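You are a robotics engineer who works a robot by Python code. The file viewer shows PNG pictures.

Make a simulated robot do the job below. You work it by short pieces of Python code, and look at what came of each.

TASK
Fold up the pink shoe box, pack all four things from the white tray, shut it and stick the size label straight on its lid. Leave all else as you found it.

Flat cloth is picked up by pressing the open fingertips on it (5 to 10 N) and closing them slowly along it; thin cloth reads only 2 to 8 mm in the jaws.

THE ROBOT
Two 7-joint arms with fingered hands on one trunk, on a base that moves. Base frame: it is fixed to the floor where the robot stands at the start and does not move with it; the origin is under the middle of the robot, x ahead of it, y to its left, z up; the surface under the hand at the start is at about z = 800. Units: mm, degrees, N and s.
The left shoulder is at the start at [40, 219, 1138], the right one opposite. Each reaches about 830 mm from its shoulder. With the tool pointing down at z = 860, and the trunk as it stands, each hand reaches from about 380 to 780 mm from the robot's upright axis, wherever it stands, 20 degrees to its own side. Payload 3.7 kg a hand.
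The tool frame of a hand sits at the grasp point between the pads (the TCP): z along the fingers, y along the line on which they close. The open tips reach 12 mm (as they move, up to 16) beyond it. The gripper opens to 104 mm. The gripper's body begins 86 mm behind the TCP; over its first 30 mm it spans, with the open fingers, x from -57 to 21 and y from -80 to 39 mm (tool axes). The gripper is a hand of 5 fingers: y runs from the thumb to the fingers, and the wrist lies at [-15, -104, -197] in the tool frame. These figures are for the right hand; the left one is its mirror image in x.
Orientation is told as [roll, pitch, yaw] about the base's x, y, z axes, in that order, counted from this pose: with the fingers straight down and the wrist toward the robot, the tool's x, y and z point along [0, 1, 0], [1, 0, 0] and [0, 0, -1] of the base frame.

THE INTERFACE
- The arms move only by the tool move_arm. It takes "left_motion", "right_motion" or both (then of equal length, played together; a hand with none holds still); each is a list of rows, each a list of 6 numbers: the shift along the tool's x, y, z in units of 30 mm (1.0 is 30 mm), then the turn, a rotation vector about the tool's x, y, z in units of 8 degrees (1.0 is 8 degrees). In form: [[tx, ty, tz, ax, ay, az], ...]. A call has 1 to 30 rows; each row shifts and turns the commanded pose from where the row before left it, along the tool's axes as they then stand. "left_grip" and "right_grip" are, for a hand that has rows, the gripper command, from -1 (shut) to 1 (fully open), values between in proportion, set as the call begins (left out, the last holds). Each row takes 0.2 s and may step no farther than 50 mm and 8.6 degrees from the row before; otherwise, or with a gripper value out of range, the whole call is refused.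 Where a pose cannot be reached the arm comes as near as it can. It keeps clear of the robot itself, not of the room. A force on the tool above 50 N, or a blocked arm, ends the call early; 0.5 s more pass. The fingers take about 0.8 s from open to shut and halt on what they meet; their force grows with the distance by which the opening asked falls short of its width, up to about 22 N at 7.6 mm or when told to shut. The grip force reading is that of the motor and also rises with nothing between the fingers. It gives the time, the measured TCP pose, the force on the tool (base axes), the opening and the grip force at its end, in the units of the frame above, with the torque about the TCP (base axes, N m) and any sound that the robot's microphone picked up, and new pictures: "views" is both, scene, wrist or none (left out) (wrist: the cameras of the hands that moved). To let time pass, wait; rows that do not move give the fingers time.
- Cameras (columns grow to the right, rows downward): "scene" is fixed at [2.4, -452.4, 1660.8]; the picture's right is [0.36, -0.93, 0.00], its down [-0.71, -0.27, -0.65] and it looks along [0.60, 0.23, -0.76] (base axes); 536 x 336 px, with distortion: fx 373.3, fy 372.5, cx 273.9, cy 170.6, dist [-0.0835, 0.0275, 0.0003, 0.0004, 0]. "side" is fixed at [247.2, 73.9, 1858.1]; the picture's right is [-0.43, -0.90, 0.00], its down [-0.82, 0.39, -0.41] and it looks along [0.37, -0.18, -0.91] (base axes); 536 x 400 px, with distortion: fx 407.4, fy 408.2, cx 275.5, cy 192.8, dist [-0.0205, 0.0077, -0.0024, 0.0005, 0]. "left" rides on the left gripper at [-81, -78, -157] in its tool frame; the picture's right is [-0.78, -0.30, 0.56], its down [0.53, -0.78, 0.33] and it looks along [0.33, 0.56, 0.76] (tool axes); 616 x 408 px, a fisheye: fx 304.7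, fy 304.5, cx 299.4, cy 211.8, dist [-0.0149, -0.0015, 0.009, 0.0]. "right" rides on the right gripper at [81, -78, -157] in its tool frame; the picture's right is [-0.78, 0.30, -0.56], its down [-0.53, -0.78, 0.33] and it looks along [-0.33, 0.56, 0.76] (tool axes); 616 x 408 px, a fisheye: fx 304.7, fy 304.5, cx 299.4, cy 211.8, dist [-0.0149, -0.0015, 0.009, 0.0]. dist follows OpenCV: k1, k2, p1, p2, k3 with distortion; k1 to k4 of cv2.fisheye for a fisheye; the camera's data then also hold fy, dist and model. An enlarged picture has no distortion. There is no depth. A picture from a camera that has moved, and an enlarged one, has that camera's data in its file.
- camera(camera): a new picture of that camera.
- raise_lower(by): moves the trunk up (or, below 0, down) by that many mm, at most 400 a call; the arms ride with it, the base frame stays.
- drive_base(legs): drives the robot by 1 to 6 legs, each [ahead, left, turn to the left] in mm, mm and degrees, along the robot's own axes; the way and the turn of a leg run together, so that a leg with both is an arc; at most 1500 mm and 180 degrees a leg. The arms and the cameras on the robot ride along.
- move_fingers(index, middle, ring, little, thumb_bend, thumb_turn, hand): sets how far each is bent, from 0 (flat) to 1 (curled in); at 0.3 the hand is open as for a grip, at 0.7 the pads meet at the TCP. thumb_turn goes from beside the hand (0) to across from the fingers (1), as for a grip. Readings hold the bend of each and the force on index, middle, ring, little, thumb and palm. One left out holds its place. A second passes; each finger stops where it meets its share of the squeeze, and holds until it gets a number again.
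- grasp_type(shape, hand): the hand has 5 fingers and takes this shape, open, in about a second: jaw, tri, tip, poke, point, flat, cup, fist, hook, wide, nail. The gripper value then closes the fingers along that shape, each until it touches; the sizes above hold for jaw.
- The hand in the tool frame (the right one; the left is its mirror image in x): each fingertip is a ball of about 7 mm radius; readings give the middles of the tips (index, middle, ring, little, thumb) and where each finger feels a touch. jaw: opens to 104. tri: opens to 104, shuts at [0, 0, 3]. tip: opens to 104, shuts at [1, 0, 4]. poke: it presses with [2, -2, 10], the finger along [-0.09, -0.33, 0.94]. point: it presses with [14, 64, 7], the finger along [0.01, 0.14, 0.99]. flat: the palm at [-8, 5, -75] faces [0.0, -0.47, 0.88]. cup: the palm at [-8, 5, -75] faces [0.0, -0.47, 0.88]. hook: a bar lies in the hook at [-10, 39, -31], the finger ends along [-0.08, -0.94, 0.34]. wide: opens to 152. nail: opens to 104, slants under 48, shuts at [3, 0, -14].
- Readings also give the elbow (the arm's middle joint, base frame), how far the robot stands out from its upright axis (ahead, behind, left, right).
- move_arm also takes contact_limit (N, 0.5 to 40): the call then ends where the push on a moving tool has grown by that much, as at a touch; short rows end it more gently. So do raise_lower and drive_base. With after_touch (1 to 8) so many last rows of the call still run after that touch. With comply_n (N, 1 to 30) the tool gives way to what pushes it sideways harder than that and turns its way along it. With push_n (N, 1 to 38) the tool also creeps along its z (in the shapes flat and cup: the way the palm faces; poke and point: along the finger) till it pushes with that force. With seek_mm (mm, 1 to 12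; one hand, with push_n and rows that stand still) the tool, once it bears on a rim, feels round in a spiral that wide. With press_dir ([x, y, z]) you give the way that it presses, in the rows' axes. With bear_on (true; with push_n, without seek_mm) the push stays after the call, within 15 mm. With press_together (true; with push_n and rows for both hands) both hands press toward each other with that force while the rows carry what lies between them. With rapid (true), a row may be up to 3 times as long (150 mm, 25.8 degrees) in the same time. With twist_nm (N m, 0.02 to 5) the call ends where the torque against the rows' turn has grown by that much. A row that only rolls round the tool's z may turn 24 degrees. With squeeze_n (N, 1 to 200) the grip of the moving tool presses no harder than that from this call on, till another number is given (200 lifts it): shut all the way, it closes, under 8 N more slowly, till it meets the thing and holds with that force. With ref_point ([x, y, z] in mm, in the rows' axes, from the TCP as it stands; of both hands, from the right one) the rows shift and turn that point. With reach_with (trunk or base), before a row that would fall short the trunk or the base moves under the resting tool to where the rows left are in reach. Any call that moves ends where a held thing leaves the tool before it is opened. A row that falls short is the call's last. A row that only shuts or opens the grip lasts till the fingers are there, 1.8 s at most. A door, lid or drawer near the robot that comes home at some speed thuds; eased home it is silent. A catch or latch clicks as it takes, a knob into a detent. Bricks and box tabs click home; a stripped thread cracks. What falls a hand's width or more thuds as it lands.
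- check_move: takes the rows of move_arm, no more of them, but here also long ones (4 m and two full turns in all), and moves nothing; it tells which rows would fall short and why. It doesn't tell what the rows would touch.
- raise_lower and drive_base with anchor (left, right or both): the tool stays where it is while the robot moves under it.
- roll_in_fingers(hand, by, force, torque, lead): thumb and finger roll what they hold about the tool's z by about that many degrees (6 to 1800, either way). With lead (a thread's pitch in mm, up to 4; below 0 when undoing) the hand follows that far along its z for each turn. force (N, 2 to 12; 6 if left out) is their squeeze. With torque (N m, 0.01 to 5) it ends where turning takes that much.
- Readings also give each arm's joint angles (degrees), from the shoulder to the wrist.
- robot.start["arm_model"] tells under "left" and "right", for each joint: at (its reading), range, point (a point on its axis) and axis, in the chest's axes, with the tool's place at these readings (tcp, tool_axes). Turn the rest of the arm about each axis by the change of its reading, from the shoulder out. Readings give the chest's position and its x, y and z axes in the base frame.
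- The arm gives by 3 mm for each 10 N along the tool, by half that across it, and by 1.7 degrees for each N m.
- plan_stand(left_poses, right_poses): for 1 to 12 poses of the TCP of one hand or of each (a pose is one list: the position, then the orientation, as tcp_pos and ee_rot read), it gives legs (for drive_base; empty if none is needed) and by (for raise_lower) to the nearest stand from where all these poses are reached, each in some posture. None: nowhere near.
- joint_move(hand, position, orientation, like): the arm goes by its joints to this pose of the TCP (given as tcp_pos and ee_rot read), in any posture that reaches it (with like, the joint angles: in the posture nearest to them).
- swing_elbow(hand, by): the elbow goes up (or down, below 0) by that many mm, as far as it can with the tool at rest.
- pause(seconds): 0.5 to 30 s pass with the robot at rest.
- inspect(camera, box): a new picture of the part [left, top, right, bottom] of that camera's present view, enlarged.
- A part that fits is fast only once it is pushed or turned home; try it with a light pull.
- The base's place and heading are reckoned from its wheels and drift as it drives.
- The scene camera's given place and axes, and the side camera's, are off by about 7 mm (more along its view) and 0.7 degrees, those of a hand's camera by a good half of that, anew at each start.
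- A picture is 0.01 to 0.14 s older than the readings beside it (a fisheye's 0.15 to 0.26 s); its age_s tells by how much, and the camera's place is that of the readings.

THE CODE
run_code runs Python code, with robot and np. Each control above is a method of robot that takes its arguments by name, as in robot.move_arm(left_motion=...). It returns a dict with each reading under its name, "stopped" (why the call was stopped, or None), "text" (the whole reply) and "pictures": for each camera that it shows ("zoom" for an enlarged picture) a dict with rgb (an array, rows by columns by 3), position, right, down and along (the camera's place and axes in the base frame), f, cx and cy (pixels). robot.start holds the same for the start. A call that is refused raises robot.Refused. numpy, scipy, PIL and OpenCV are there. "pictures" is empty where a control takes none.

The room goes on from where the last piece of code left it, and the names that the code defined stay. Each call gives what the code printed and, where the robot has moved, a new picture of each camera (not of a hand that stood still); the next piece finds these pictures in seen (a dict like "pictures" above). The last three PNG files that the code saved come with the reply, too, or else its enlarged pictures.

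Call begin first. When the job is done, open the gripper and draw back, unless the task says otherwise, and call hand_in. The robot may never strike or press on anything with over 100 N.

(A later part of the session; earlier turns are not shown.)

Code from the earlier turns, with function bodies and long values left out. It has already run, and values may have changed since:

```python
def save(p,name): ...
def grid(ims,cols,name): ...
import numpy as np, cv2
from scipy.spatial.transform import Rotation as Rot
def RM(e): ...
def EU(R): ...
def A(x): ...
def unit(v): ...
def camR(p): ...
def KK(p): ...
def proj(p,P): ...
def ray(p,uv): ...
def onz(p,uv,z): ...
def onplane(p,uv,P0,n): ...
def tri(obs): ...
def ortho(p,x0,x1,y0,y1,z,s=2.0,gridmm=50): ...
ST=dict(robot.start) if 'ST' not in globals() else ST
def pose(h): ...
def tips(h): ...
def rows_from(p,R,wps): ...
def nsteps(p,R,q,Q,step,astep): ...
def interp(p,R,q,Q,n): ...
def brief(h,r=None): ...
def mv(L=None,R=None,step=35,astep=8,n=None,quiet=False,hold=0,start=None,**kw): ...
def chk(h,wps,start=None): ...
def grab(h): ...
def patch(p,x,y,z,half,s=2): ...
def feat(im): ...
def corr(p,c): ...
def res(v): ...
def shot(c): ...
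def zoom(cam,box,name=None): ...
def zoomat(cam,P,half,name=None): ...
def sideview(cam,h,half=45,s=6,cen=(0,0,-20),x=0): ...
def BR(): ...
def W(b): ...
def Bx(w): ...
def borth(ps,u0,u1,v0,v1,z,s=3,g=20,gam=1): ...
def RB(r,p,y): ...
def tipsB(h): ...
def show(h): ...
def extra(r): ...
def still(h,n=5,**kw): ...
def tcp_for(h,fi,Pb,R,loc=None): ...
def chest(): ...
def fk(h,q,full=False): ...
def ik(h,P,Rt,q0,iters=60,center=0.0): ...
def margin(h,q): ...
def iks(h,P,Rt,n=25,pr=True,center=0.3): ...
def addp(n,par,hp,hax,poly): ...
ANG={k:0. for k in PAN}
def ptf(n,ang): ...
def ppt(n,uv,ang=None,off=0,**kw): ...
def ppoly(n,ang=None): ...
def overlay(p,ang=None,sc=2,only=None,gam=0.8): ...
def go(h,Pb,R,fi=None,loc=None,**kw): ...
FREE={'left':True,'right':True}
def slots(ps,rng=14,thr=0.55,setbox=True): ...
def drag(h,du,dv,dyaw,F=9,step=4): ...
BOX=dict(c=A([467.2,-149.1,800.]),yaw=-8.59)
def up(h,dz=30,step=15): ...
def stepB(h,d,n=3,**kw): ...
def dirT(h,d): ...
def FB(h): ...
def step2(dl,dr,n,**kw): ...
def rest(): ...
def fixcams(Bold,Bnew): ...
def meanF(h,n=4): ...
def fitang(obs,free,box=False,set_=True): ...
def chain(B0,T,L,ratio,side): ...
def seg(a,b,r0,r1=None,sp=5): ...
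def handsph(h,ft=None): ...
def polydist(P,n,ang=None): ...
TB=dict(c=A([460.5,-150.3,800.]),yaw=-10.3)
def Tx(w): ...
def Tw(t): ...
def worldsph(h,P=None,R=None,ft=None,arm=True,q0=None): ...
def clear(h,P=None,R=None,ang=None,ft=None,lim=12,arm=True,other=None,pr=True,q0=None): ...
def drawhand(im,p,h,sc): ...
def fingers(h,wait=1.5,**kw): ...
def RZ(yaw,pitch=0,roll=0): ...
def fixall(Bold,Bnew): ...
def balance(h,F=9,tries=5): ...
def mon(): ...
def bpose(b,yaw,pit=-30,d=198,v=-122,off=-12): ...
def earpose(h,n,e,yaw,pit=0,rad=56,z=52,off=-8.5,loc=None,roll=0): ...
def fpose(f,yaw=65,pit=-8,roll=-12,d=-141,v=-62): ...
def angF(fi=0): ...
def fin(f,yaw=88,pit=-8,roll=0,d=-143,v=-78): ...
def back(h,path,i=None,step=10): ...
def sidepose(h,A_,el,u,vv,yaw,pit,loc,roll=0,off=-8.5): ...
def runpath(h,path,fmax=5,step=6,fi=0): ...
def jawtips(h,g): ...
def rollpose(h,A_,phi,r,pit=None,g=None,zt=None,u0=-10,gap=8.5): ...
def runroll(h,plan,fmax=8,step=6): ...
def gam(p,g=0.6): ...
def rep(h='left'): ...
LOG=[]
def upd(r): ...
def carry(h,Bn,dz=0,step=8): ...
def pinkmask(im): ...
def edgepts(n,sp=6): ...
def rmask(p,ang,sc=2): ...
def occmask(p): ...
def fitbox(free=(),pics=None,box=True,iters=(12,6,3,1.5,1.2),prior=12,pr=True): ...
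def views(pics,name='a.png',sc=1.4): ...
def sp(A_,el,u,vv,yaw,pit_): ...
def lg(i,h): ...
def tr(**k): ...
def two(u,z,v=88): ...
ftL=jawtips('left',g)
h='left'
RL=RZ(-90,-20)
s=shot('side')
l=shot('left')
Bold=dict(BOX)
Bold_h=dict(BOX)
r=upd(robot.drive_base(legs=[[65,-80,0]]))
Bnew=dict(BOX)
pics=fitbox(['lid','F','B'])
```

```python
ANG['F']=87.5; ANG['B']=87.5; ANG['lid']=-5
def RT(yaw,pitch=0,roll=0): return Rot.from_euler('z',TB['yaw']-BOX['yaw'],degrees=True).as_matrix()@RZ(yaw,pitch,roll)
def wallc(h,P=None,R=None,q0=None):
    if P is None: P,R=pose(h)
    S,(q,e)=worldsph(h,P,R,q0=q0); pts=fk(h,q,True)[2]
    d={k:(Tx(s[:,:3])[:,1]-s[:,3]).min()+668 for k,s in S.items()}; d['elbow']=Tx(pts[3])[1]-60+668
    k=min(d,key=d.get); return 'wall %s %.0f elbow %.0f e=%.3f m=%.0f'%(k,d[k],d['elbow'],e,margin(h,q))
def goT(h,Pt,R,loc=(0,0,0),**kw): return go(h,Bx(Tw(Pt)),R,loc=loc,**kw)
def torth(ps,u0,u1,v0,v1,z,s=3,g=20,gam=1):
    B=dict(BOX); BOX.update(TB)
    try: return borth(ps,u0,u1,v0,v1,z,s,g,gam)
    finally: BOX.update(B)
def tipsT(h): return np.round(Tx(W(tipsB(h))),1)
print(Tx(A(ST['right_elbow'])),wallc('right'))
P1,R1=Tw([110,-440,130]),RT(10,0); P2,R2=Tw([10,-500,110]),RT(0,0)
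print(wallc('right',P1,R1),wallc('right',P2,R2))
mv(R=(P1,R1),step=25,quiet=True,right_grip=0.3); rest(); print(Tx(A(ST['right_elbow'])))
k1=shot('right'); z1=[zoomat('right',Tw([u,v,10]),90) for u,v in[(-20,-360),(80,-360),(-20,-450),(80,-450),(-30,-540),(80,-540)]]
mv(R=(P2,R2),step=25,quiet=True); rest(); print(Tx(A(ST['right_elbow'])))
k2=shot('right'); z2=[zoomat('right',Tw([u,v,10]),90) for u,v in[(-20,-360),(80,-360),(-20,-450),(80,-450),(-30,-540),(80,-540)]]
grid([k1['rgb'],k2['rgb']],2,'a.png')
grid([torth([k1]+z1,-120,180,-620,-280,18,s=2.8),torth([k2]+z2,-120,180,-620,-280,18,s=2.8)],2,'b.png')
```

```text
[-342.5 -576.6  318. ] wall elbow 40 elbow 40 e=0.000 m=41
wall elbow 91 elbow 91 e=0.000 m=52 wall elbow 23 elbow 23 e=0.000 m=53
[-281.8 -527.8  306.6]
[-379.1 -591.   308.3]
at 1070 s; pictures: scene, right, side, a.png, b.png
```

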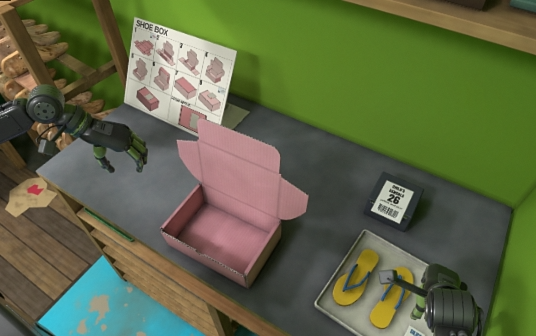

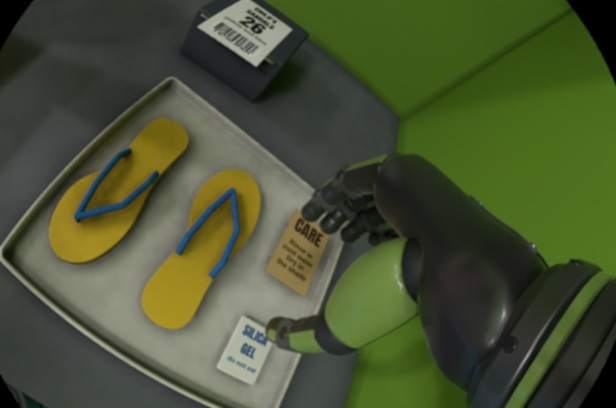

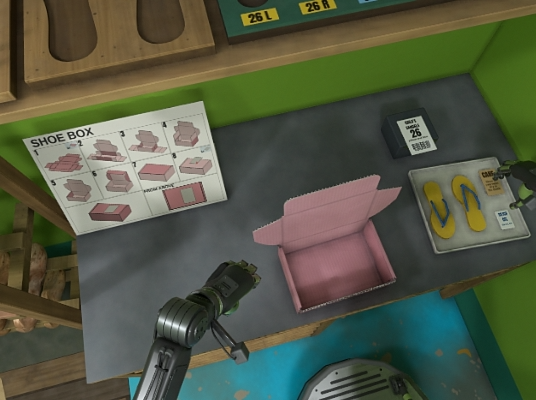

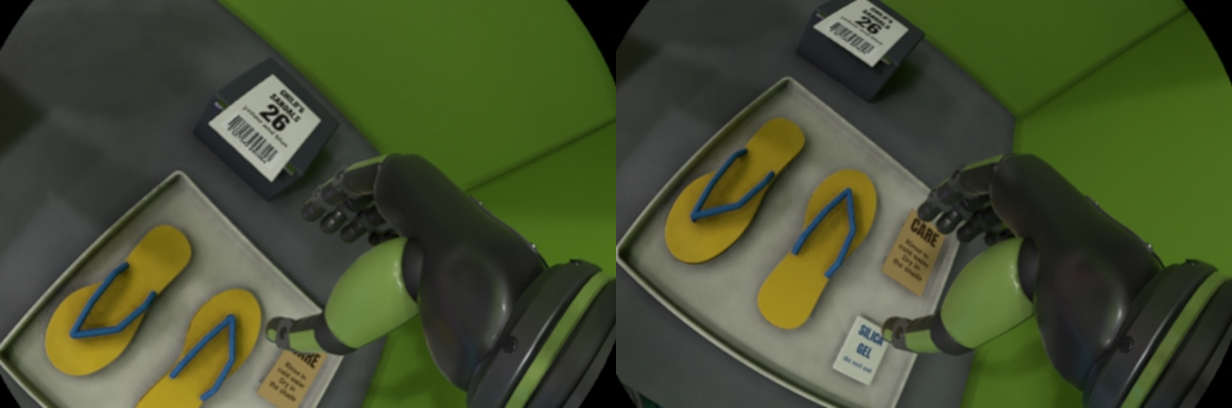

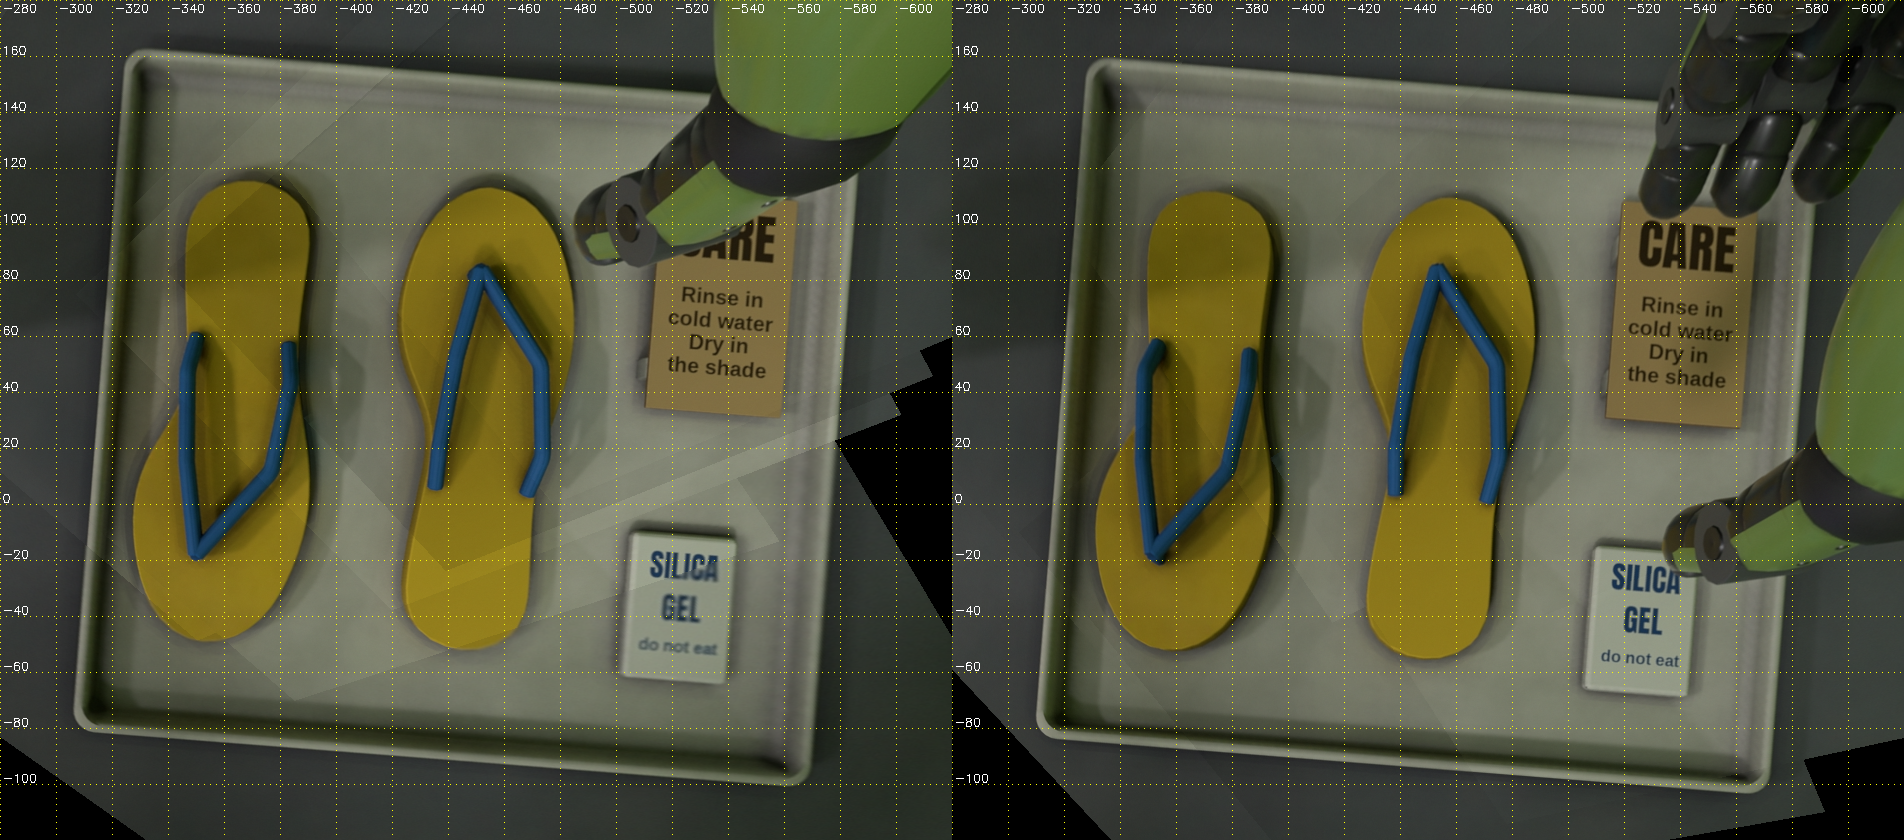

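```python
print(FB('right'))
P3,R3=Tw([30,-300,70]),RT(-15,0); print(wallc('right',P3,R3)); clear('right',P3,R3,lim=30)
mv(R=[(Tw([20,-330,130]),RT(-5,0)),(P3,R3)],step=25,quiet=True); rest(); print(Tx(A(ST['right_elbow'])))
k3=shot('right'); z3=[zoomat('right',Tw([u,v,10]),70) for u,v in[(30,-360),(30,-450),(-40,-523),(68,-540)]]
grid([gam(z['rgb']) for z in z3],2,'a.png')
grid([torth([k3]+z3,-120,180,-620,-280,z_,s=2.8) for z_ in(18,10)],2,'b.png'); print(Tx(k3['position']),Tx(k1['position']),Tx(k2['position']))
```

```text
[-0.   0.9 -0.1]
wall elbow 105 elbow 105 e=0.000 m=35
IK e=0.000 m=35 j4=100  
[-267.  -508.5  271.1]
[ -26.  -200.6  220.1] [  17.7 -371.   280.8] [ -69.1 -420.8  258.4]
at 1073 s; pictures: scene, right, side, a.png, b.png
```

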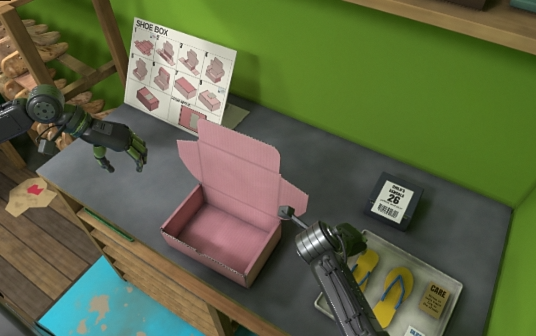

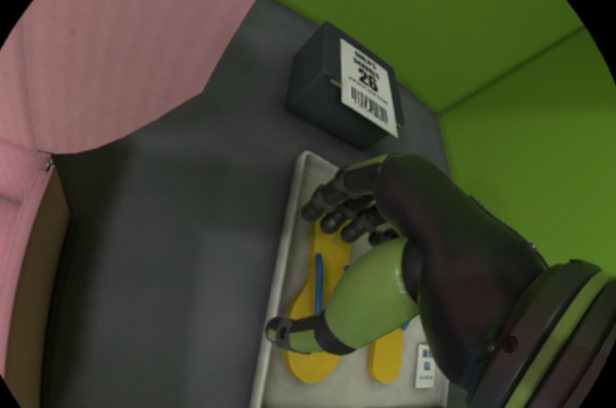

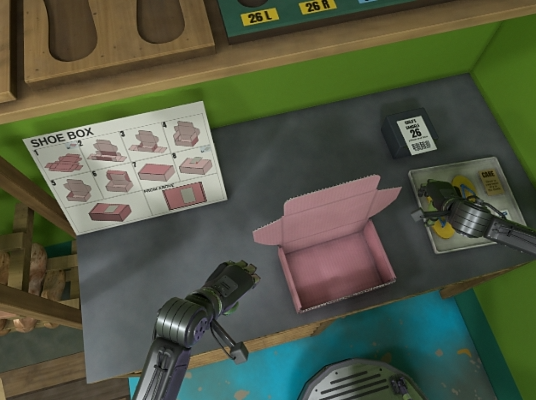

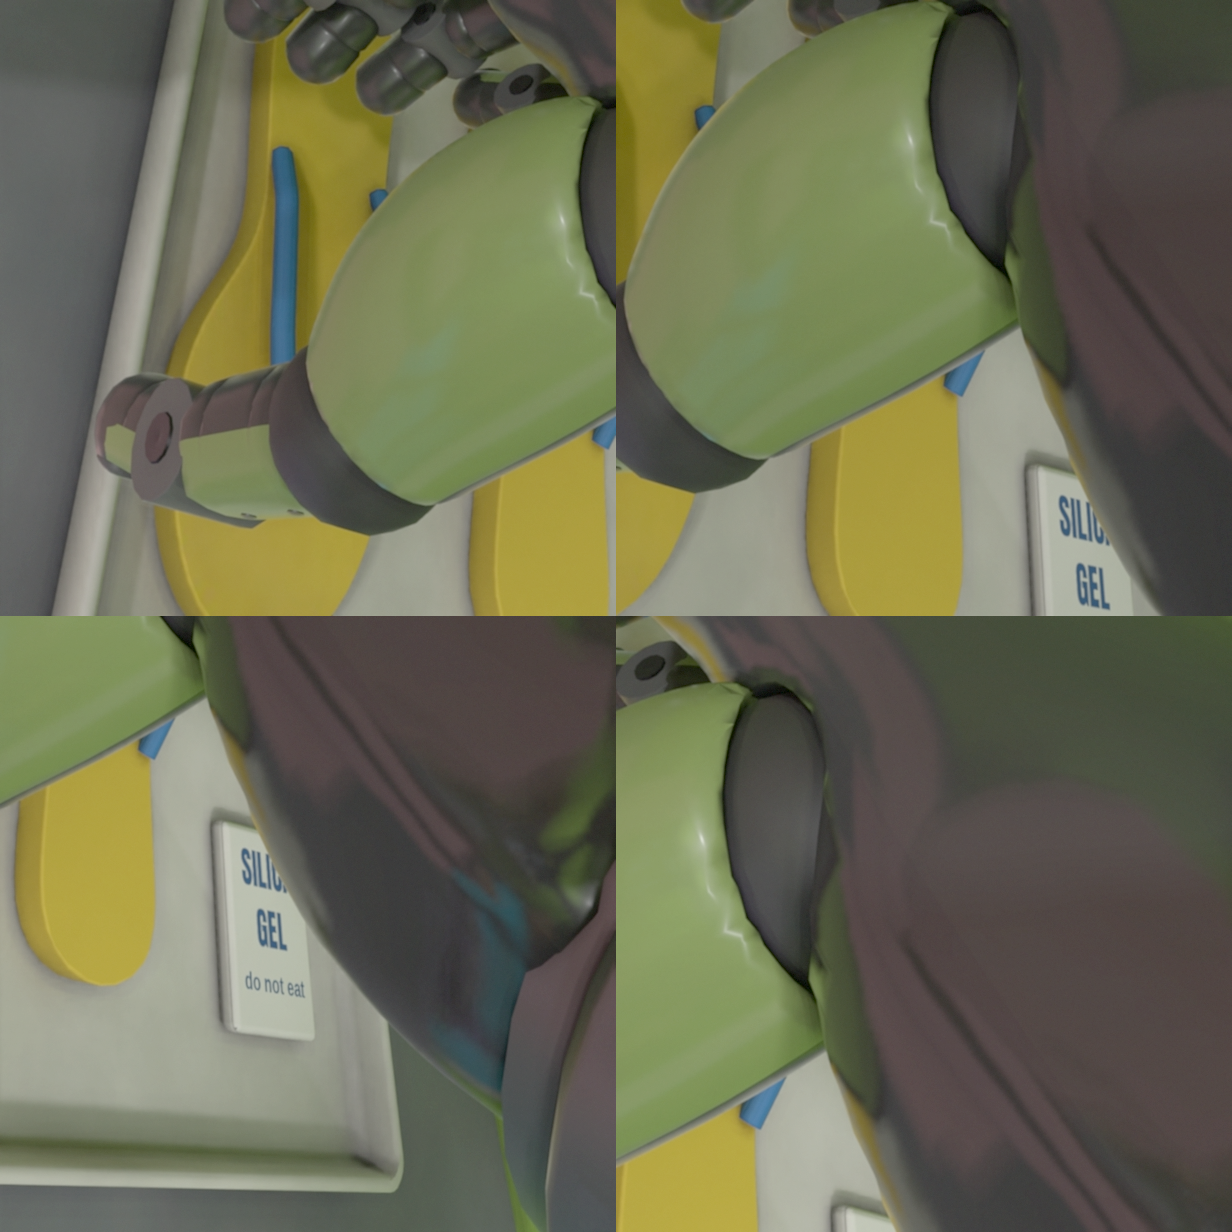

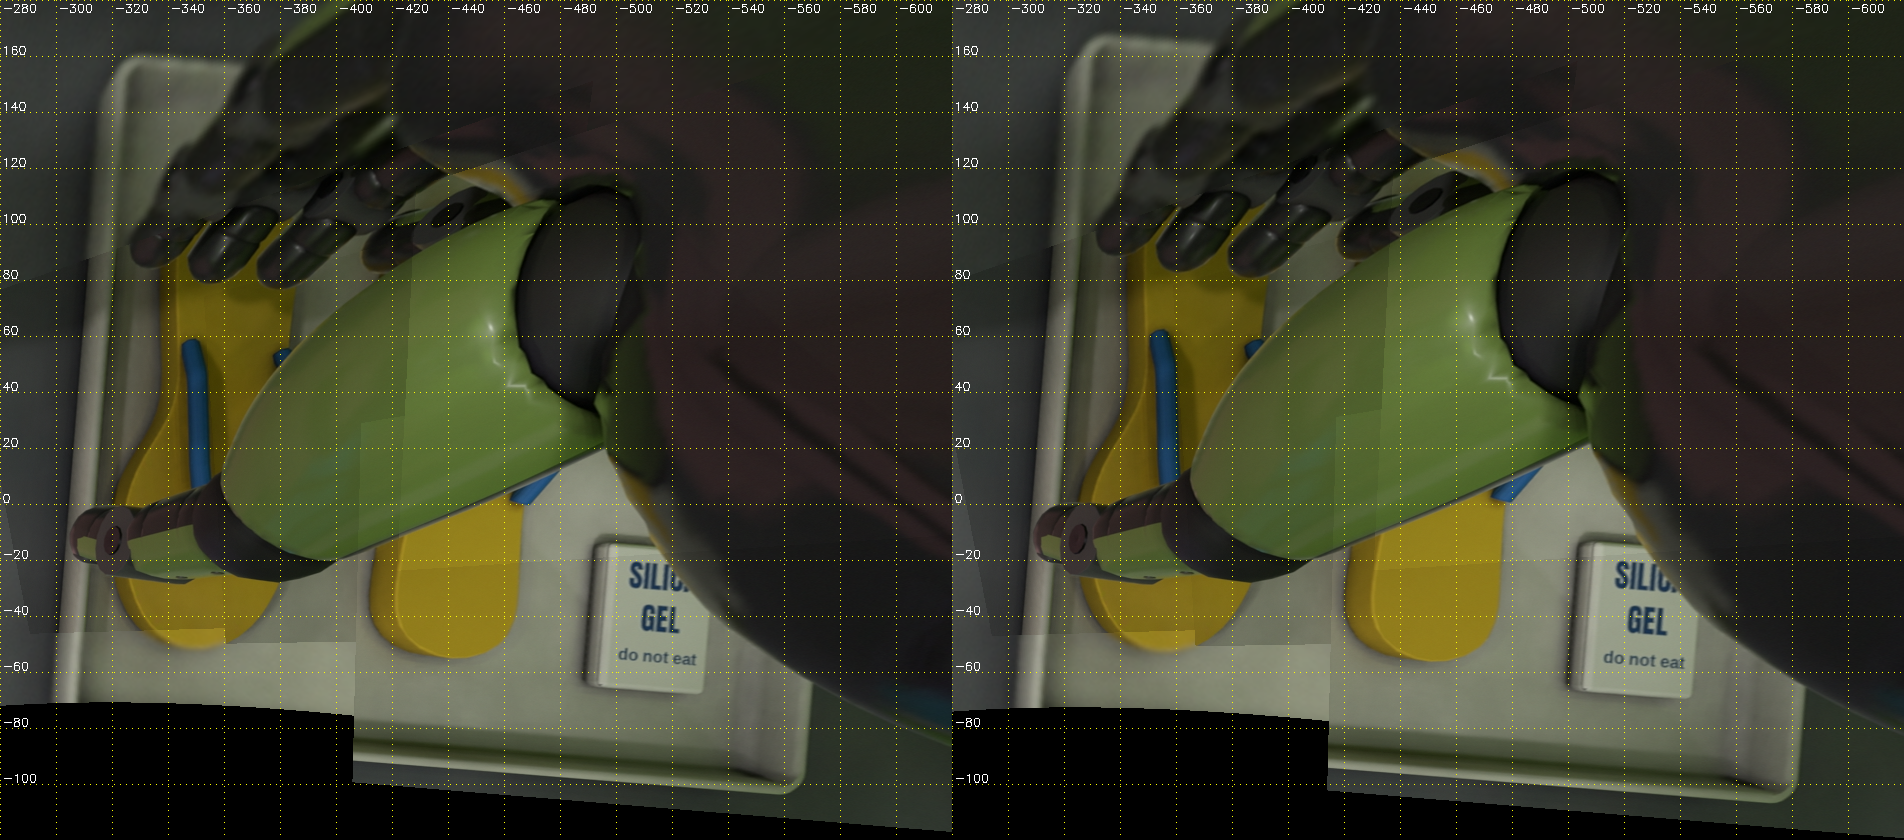

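```python
save(np.hstack([torth([k2]+z2,-80,130,-500,-315,11,s=4.5,g=10),torth([k2]+z2,-80,130,-590,-480,8,s=4.5,g=10),torth([k1]+z1,-80,130,-590,-480,8,s=4.5,g=10)]),'a.png')
print([ (j['range']) for j in robot.start['arm_model']['right']['joints']] if 'joints' in robot.start['arm_model']['right'] else robot.start['arm_model']['right'])
for nm,pt in [('ff1',[28,-364,13]),('ff2',[30,-455,13]),('card',[68,-543,13]),('sil',[-42,-528,13])]:
    for yaw in (86,-4,-94):
        P,R=Tw(pt),RT(yaw,0); q,e=ik('right',P,R,ST['right_joint angles'],center=0.15)
        print(nm,yaw,np.round(q),wallc('right',P,R))
```

```text
{'at': [-9.13, 64.72, 53.11, 136.17, 80.65, -105.16, 25.44], 'range': [[-66.0, 170.0], [-23.0, 147.0], [-147.0, 147.0], [2.0, 144.0], [-164.0, 164.0], [-115.0, 115.0], [-172.0, 172.0]], 'point': [[39.1, -148.2, 0.9], [39.1, -216.7, 1.1], [32.7, -302.8, -38.9], [31.9, -510.6, -119.7], [91.5, -488.9, -47.9], [198.7, -405.8, 97.9], [231.8, -406.0, 54.0]], 'axis': [[0.0, -1.0, 0.0022], [-0.9874, 0.0003, 0.1579], [-0.0675, -0.9051, -0.4198], [-0.7041, -0.2549, 0.6628], [0.5382, 0.4173, 0.7322], [0.3428, -0.9021, 0.2622], [0.6024, -0.0031, -0.7982]], 'slides': [False, False, False, False, False, False, False], 'tcp': [303.3, -391.6, -99.3], 'tool_axes': [[0.0002, 1.0, -0.0038], [1.0, -0.0002, 0.0008], [0.0008, -0.0038, -1.0]]}
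ff1 86 [ 60.  38. -51.  49.  97. -84. -84.] wall elbow 135 elbow 135 e=0.000 m=31
ff1 -4 [ 53.  54. -64.  95.  42. -61.  49.] wall elbow 73 elbow 73 e=0.000 m=49
ff1 -94 [  65.   28.  -71.   67.   38. -111.  126.] wall elbow 188 elbow 188 e=0.000 m=4
ff2 86 [  68.   34.  -45.   19.   90.  -93. -106.] wall fore 63 elbow 155 e=0.000 m=17
ff2 -4 [ 52.  61. -61.  87.  52. -52.  36.] wall elbow 48 elbow 48 e=0.000 m=57
ff2 -94 [  64.   37.  -68.   66.   36. -105.  117.] wall elbow 145 elbow 145 e=0.000 m=10
card 86 [  78.   33.  -59.    2.   98.  -97. -118.] wall flange -25 elbow 161 e=0.247 m=0
card -4 [ 55.  57. -57.  64.  67. -47.  10.] wall elbow 61 elbow 61 e=0.000 m=62
card -94 [ 67.  32. -61.  40.  29. -91. 100.] wall middle 60 elbow 164 e=0.000 m=24
sil 86 [  57.   52.  -47.   41.  102.  -94. -103.] wall fore -10 elbow 76 e=0.000 m=21
sil -4 [ 43.  78. -61.  95.  60. -41.  32.] wall elbow 9 elbow 9 e=0.000 m=49
sil -94 [  58.   55.  -67.   84.   41. -103.  119.] wall elbow 69 elbow 69 e=0.000 m=12
at 1073 s; pictures: a.png
```

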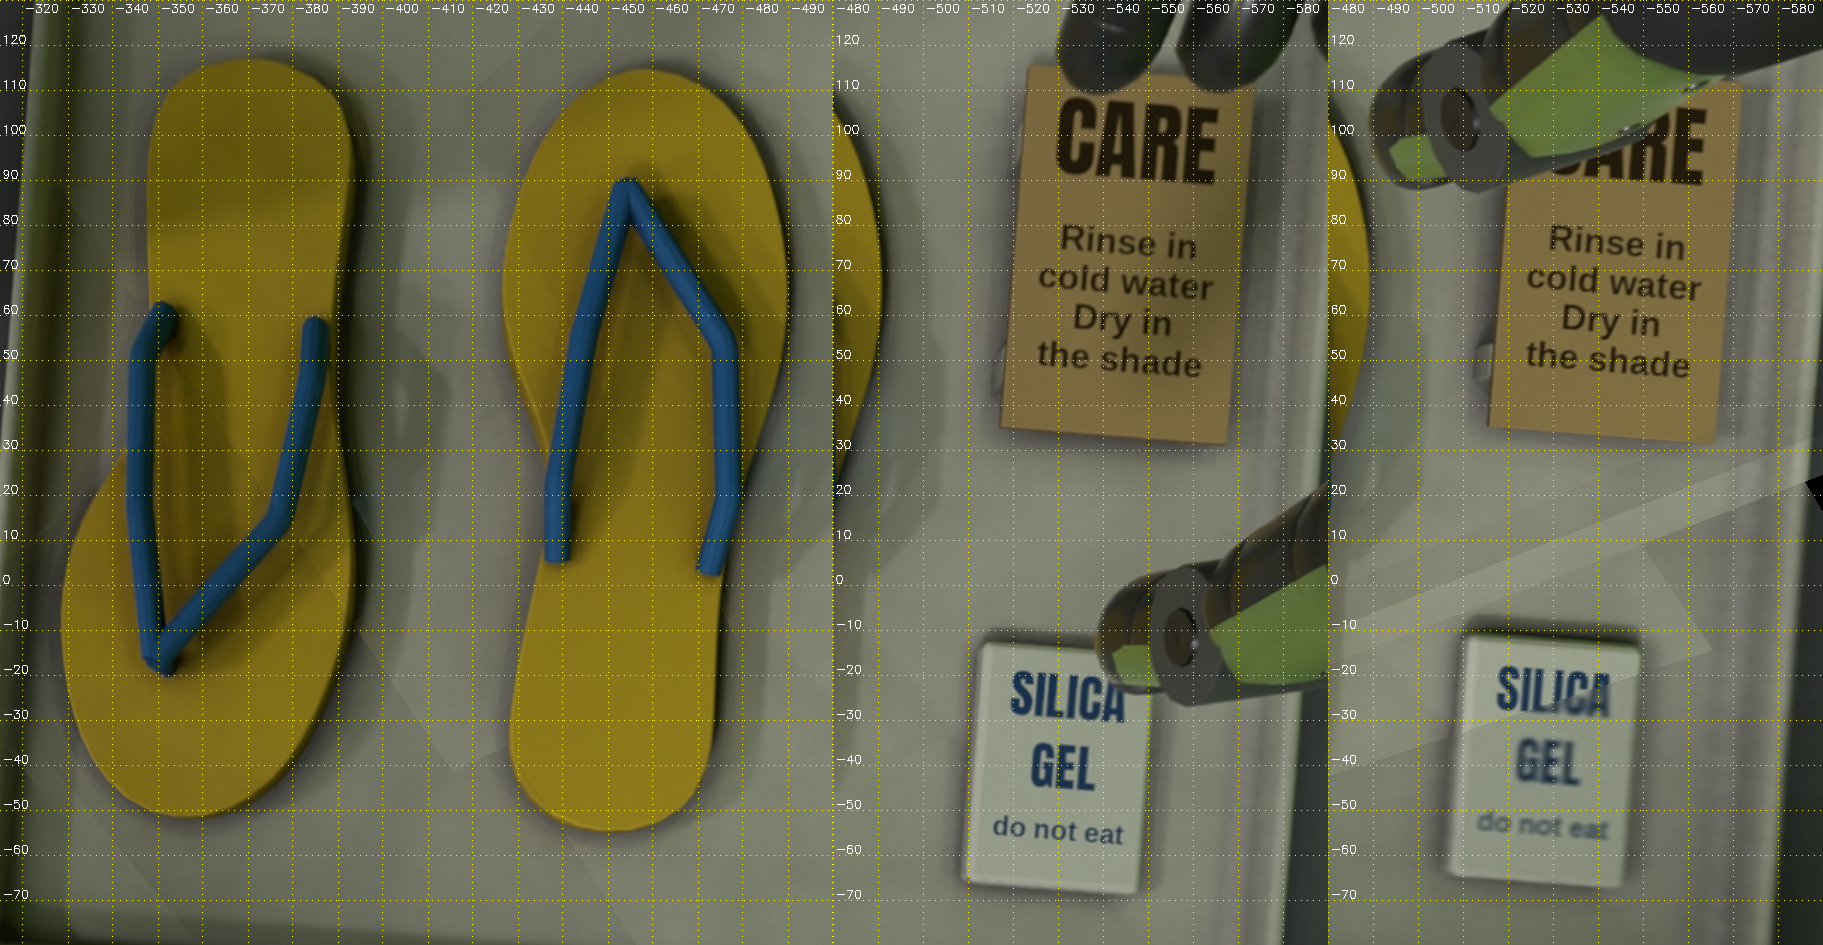

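```python
h='right'; g=0.05; R=RT(89,0)
Rp=RZ(4,-12); print('place:',end=' '); clear(h,W([33,-15,19]),Rp,ft=jawtips(h,-0.1),lim=10)
mv(R=[(Tw([35,-330,130]),RT(10,0)),(Tw([48,-368.5,110]),R)],step=25,quiet=True,right_grip=g); print(wallc(h),Tx(A(ST['right_elbow'])))
goT(h,[48,-368.5,45],R,step=12); rest(); print(tipsT(h),ST['right_opening'],ST['right_joint angles'])
z=zoomat('right',Tw([48,-368,11]),80); z2_=zoomat('side',Tw([48,-368,11]),110); z3_=zoomat('left',Tw([48,-368,11]),110)
def mark(p,pts,col=(255,0,0)):
    im=gam(p['rgb']).copy()
    for uv in proj(p,A(pts)): cv2.circle(im,(int(round(uv[0])),int(round(uv[1]))),3,col,-1)
    return im
T=tipsT(h); T[:,2]=11
grid([mark(z,Tw(T)),mark(z2_,Tw(T))],2,'a.png')
```

```text
place: IK e=0.000 m=33 j4=99  middle/B -5 ring/B -4 thumb/floor -0 index/B 2 ring/lid 2 thumb/table 2 middle/lid 4 little/B 4 index/lid 7
wall elbow 147 elbow 147 e=0.000 m=20 [-231.4 -476.9  291.7]
[[  42.8 -335.2   39.7]
 [  59.9 -333.9   40.6]
 [  76.1 -335.2   44.1]
 [  91.3 -332.7   55.9]
 [  47.4 -404.1   40.5]] 53.8 [70.8, 35.5, -62.7, 39.1, 105.0, -86.5, -89.5]
at 1078 s; pictures: scene, right, side, a.png
```

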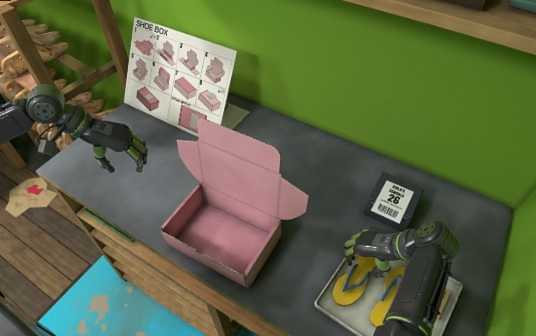

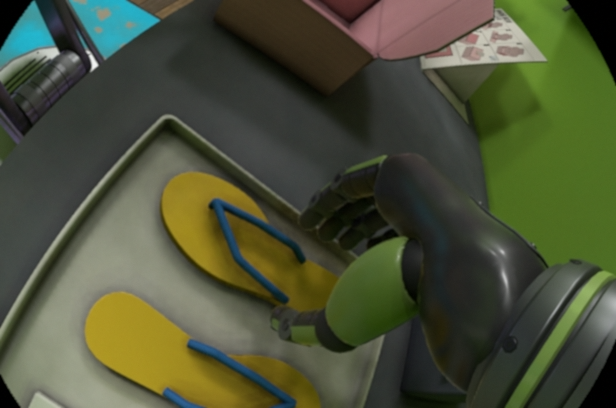

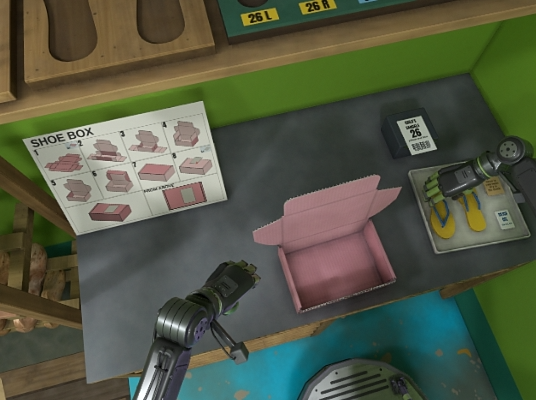

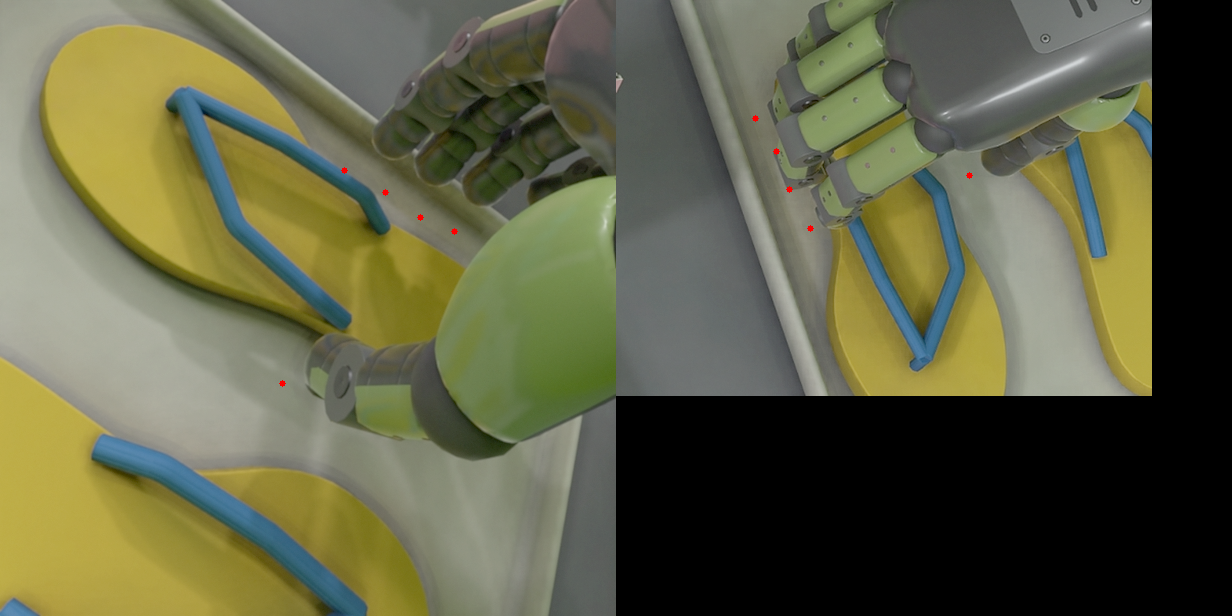

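```python
goT(h,[48,-367.8,20],R,step=8)
r=stepB(h,[0,0,-12],8,contact_limit=2); print(tipsT(h),FB(h),ST['right_finger forces'])
P,_=pose(h); print('tcp',Tx(P)); stepB(h,[0,0,0.7],1)
FREE['right']=False
r=still(h,6,right_grip=-0.6,squeeze_n=8); print(ST['right_opening'],ST['right_finger forces'],FB(h)); print(tipsT(h))
r=stepB(h,[0,0,8],3); r=stepB(h,[0,0,32],4); rest(); print(ST['right_opening'],ST['right_finger forces'],FB(h))
z=zoomat('right',pose(h)[0],110); z2_=zoomat('side',pose(h)[0],130); grid([gam(z['rgb']),gam(z2_['rgb'])],2,'a.png')
```

```text
STOPPED: stopped in row 5 (right hand): the force on the tool changed by as much as was asked; the commanded pose now lies on the row's line, as far along as t
[[  43.1 -334.3   12. ]
 [  59.3 -334.5   12.9]
 [  76.4 -334.3   16.4]
 [  91.6 -331.9   28.2]
 [  47.6 -403.2   12.6]] [ 0.1 -1.3  0.8] [0.2, 0.7, 0.1, 0.1, 0.0, 0.1]
tcp [  48.2 -368.2   16.3]
34.5 [4.4, 2.0, 1.0, 0.1, 7.7, 0.0] [-0.7 -0.4  0.6]
[[  42.  -342.7   13.9]
 [  59.7 -344.4   14. ]
 [  76.4 -344.4   17.2]
 [  91.2 -348.9   30.2]
 [  47.2 -397.1   14.7]]
34.5 [4.4, 2.1, 1.0, 0.1, 7.4, 0.0] [-0.9 -0.  -1. ]
at 1086 s; pictures: scene, right, side, a.png
```

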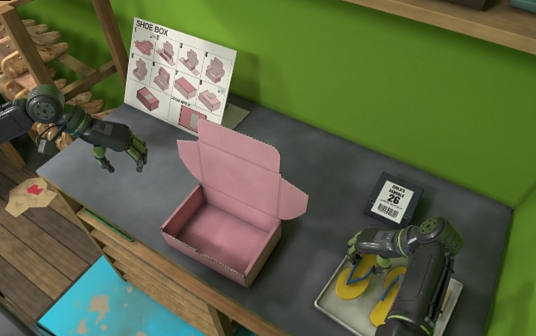

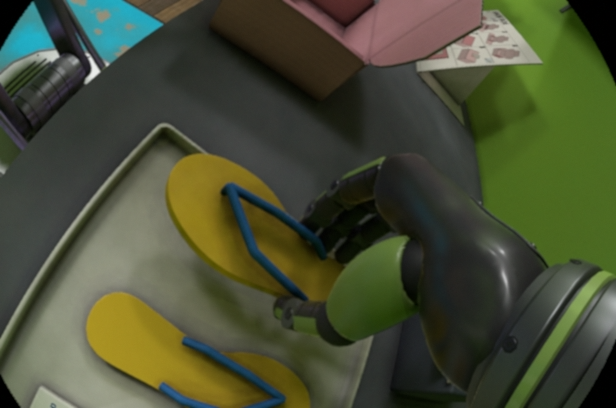

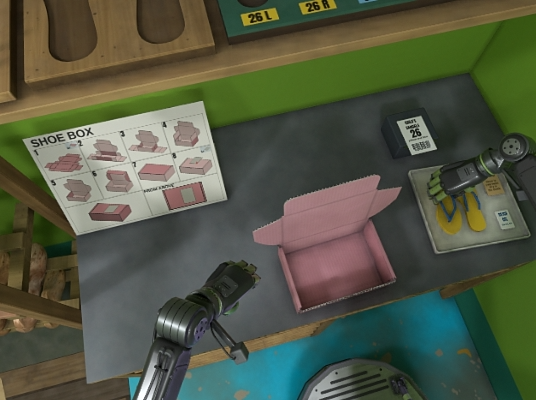

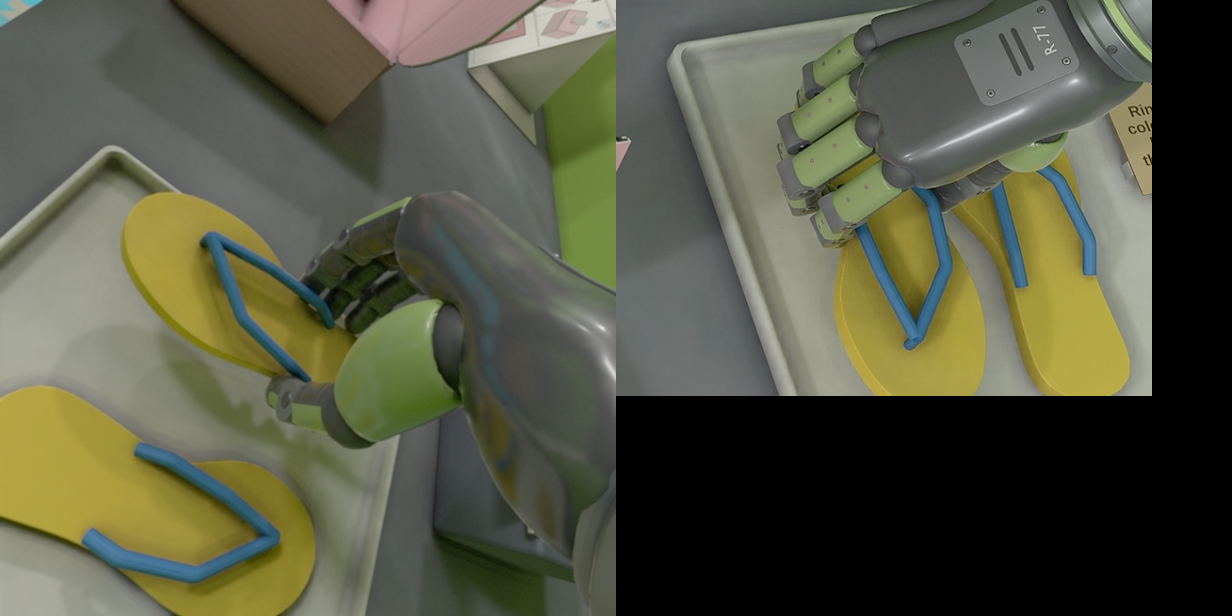

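```python
Rp=RZ(4,-5)
clear(h,W([22,-15,16]),Rp,lim=10)
up(h,70)
mv(R=[(W([-20,-280,135]),RZ(55,0)),(W([-25,-140,135]),RZ(15,0)),(W([10,-15,130]),Rp)],step=18,astep=6,quiet=True)
go(h,[18,-15,60],Rp,step=12); rest(); print(ST['right_opening'],ST['right_finger forces'],FB(h))
l=zoomat('left',W([20,0,40]),150); z=zoomat('right',W([20,0,40]),150); s_=zoomat('side',W([20,0,40]),170)
grid([gam(l['rgb']),gam(z['rgb']),gam(s_['rgb'])],3,'a.png')
```

```text
IK e=0.000 m=30 j4=98  thumb/floor 1 thumb/table 3 middle/B 4 ring/B 4 middle/floor 5 index/floor 5 middle/table 7 index/table 7 ring/floor 8
37.4 [3.9, 3.2, 0.9, 0.0, 7.6, 0.0] [-0.5  0.1 -0.9]
at 1094 s; pictures: scene, right, side, a.png
```

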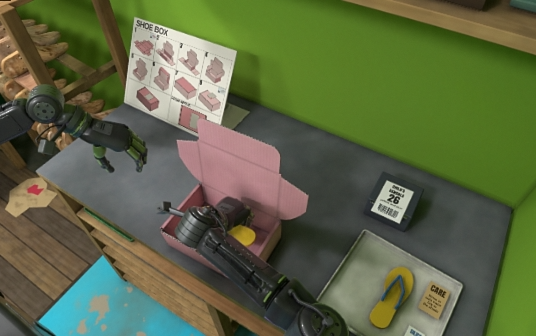

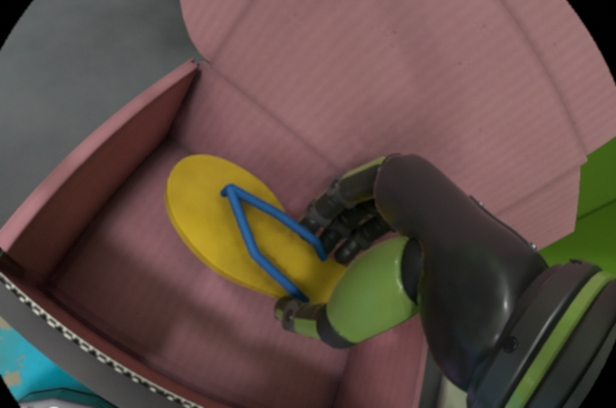

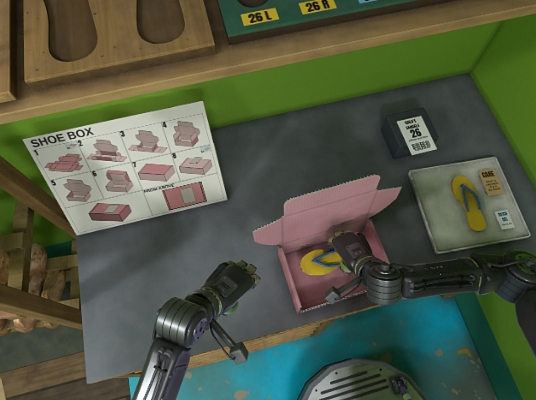

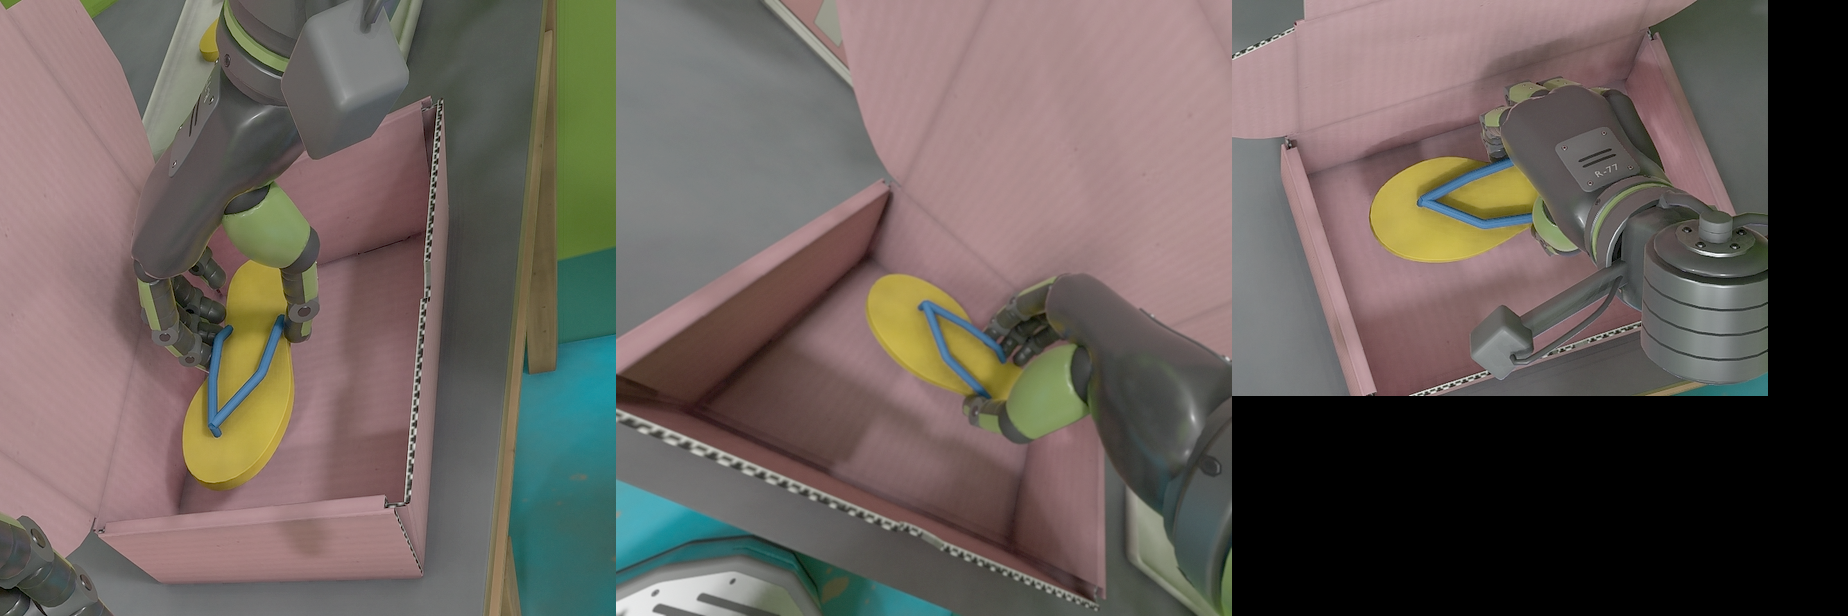

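```python
go(h,[20,-15,24],Rp,step=8)
r=stepB(h,[0,0,-14],9,contact_limit=1.5); print(tipsB(h),FB(h))
stepB(h,[-2,0,0.5],5,right_grip=-0.12); still(h,3); print(ST['right_opening'],ST['right_finger forces']); FREE['right']=True
go(h,[16,-15,60],Rp,step=8); go(h,[-10,-40,150],RZ(10,0),step=20); rest()
pics=[zoomat('right',W([0,0,10]),140),zoomat('left',W([0,0,10]),140)]
save(np.hstack([borth(p,-85,85,-125,125,11,s=3.5) for p in pics]),'a.png')
```

```text
STOPPED: stopped in row 6 (right hand): the force on the tool changed by as much as was asked; the commanded pose now lies on the row's line, as far along as t
[[ 44.7  -7.3  16.7]
 [ 45.4 -22.5  18.4]
 [ 45.8 -39.8  22.1]
 [ 42.3 -56.3  33.1]
 [ -8.1 -16.6  13.7]] [-0.2 -0.4  0.9]
46.7 [0.1, 0.0, 0.1, 0.0, 0.4, 0.0]
at 1104 s; pictures: scene, right, side, a.png
```

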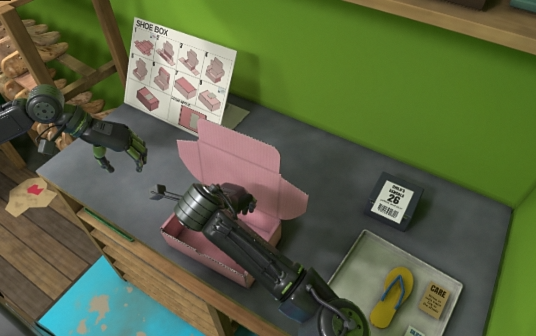

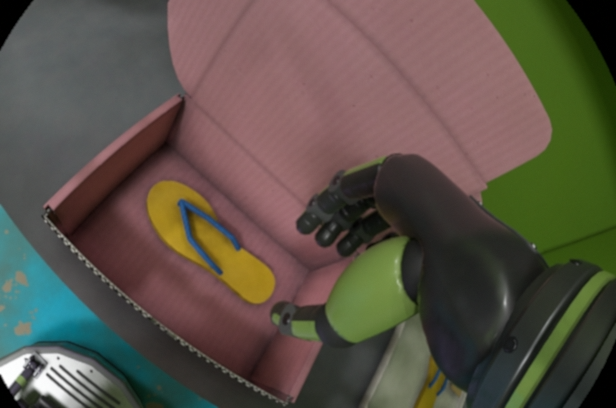

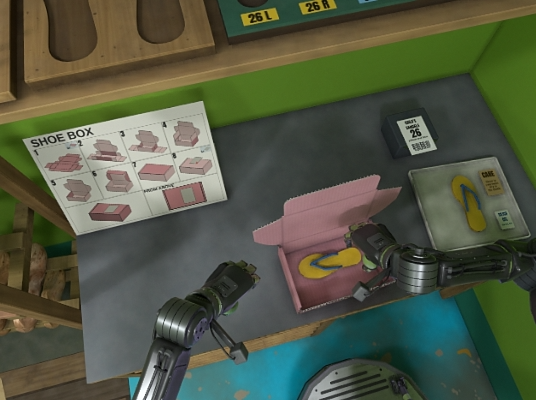

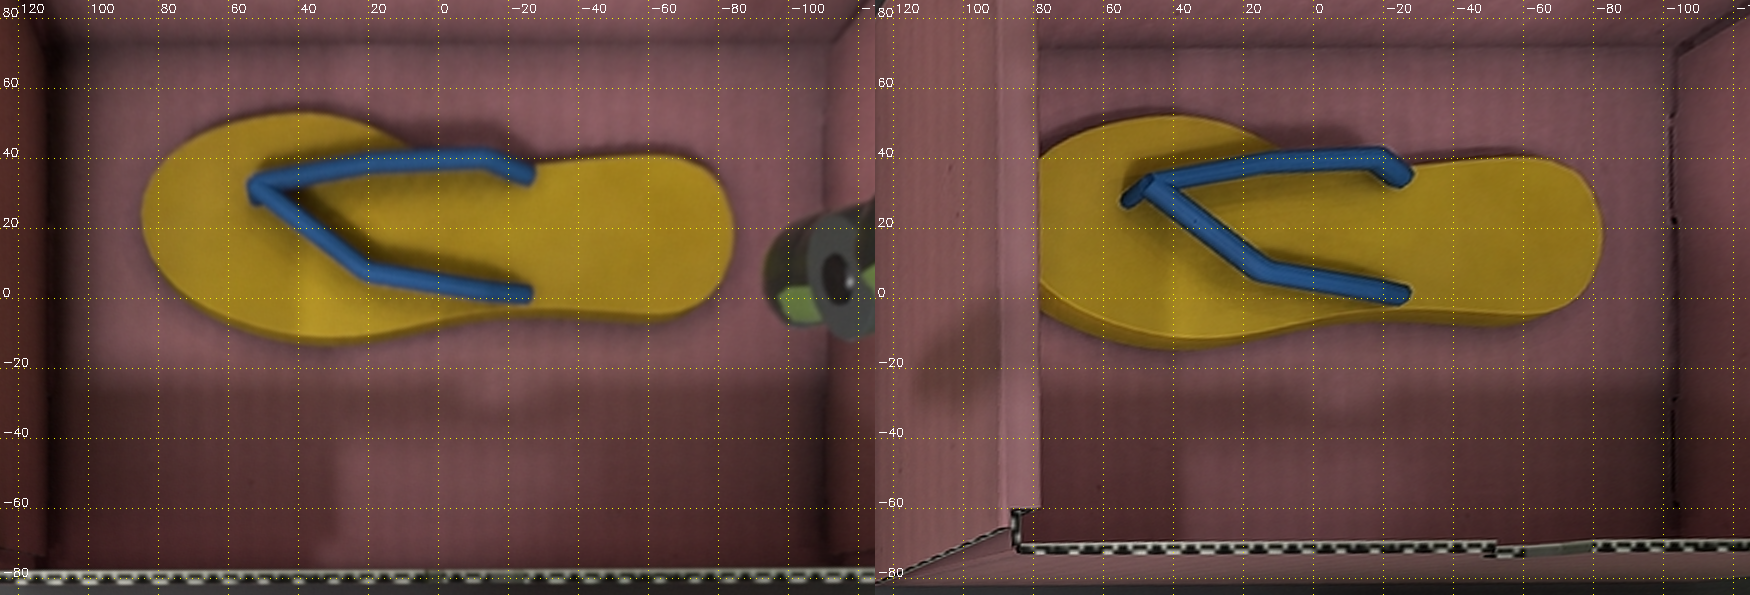

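```python
g=-0.6; ft=jawtips(h,g); R=RZ(-7,14)
for u in(-22,8): clear(h,tcp_for(h,1,[u,2,11],R,ft[1]),R,ft=ft,lim=10)
go(h,[-10,2,120],R,loc=ft[1],right_grip=g,squeeze_n=200,step=20); go(h,[-10,2,45],R,loc=ft[1],step=15); go(h,[-23,2,30],R,loc=ft[1],step=6); print(tipsB(h),FB(h))
```

```text
IK e=0.000 m=24 j4=93  middle/floor 2 index/floor 2 middle/table 4 index/table 4 ring/floor 5 ring/table 7
IK e=0.000 m=26 j4=86  middle/floor 2 index/floor 2 middle/table 4 index/table 4 ring/floor 5 ring/table 7
[[-20.   17.8  29.6]
 [-22.1   0.2  28.8]
 [-22.3 -15.3  34. ]
 [-19.6 -30.6  44.5]
 [-54.6  16.8  40. ]] [ 0.7 -0.6  0.3]
at 1107 s; pictures: scene, right, side
```

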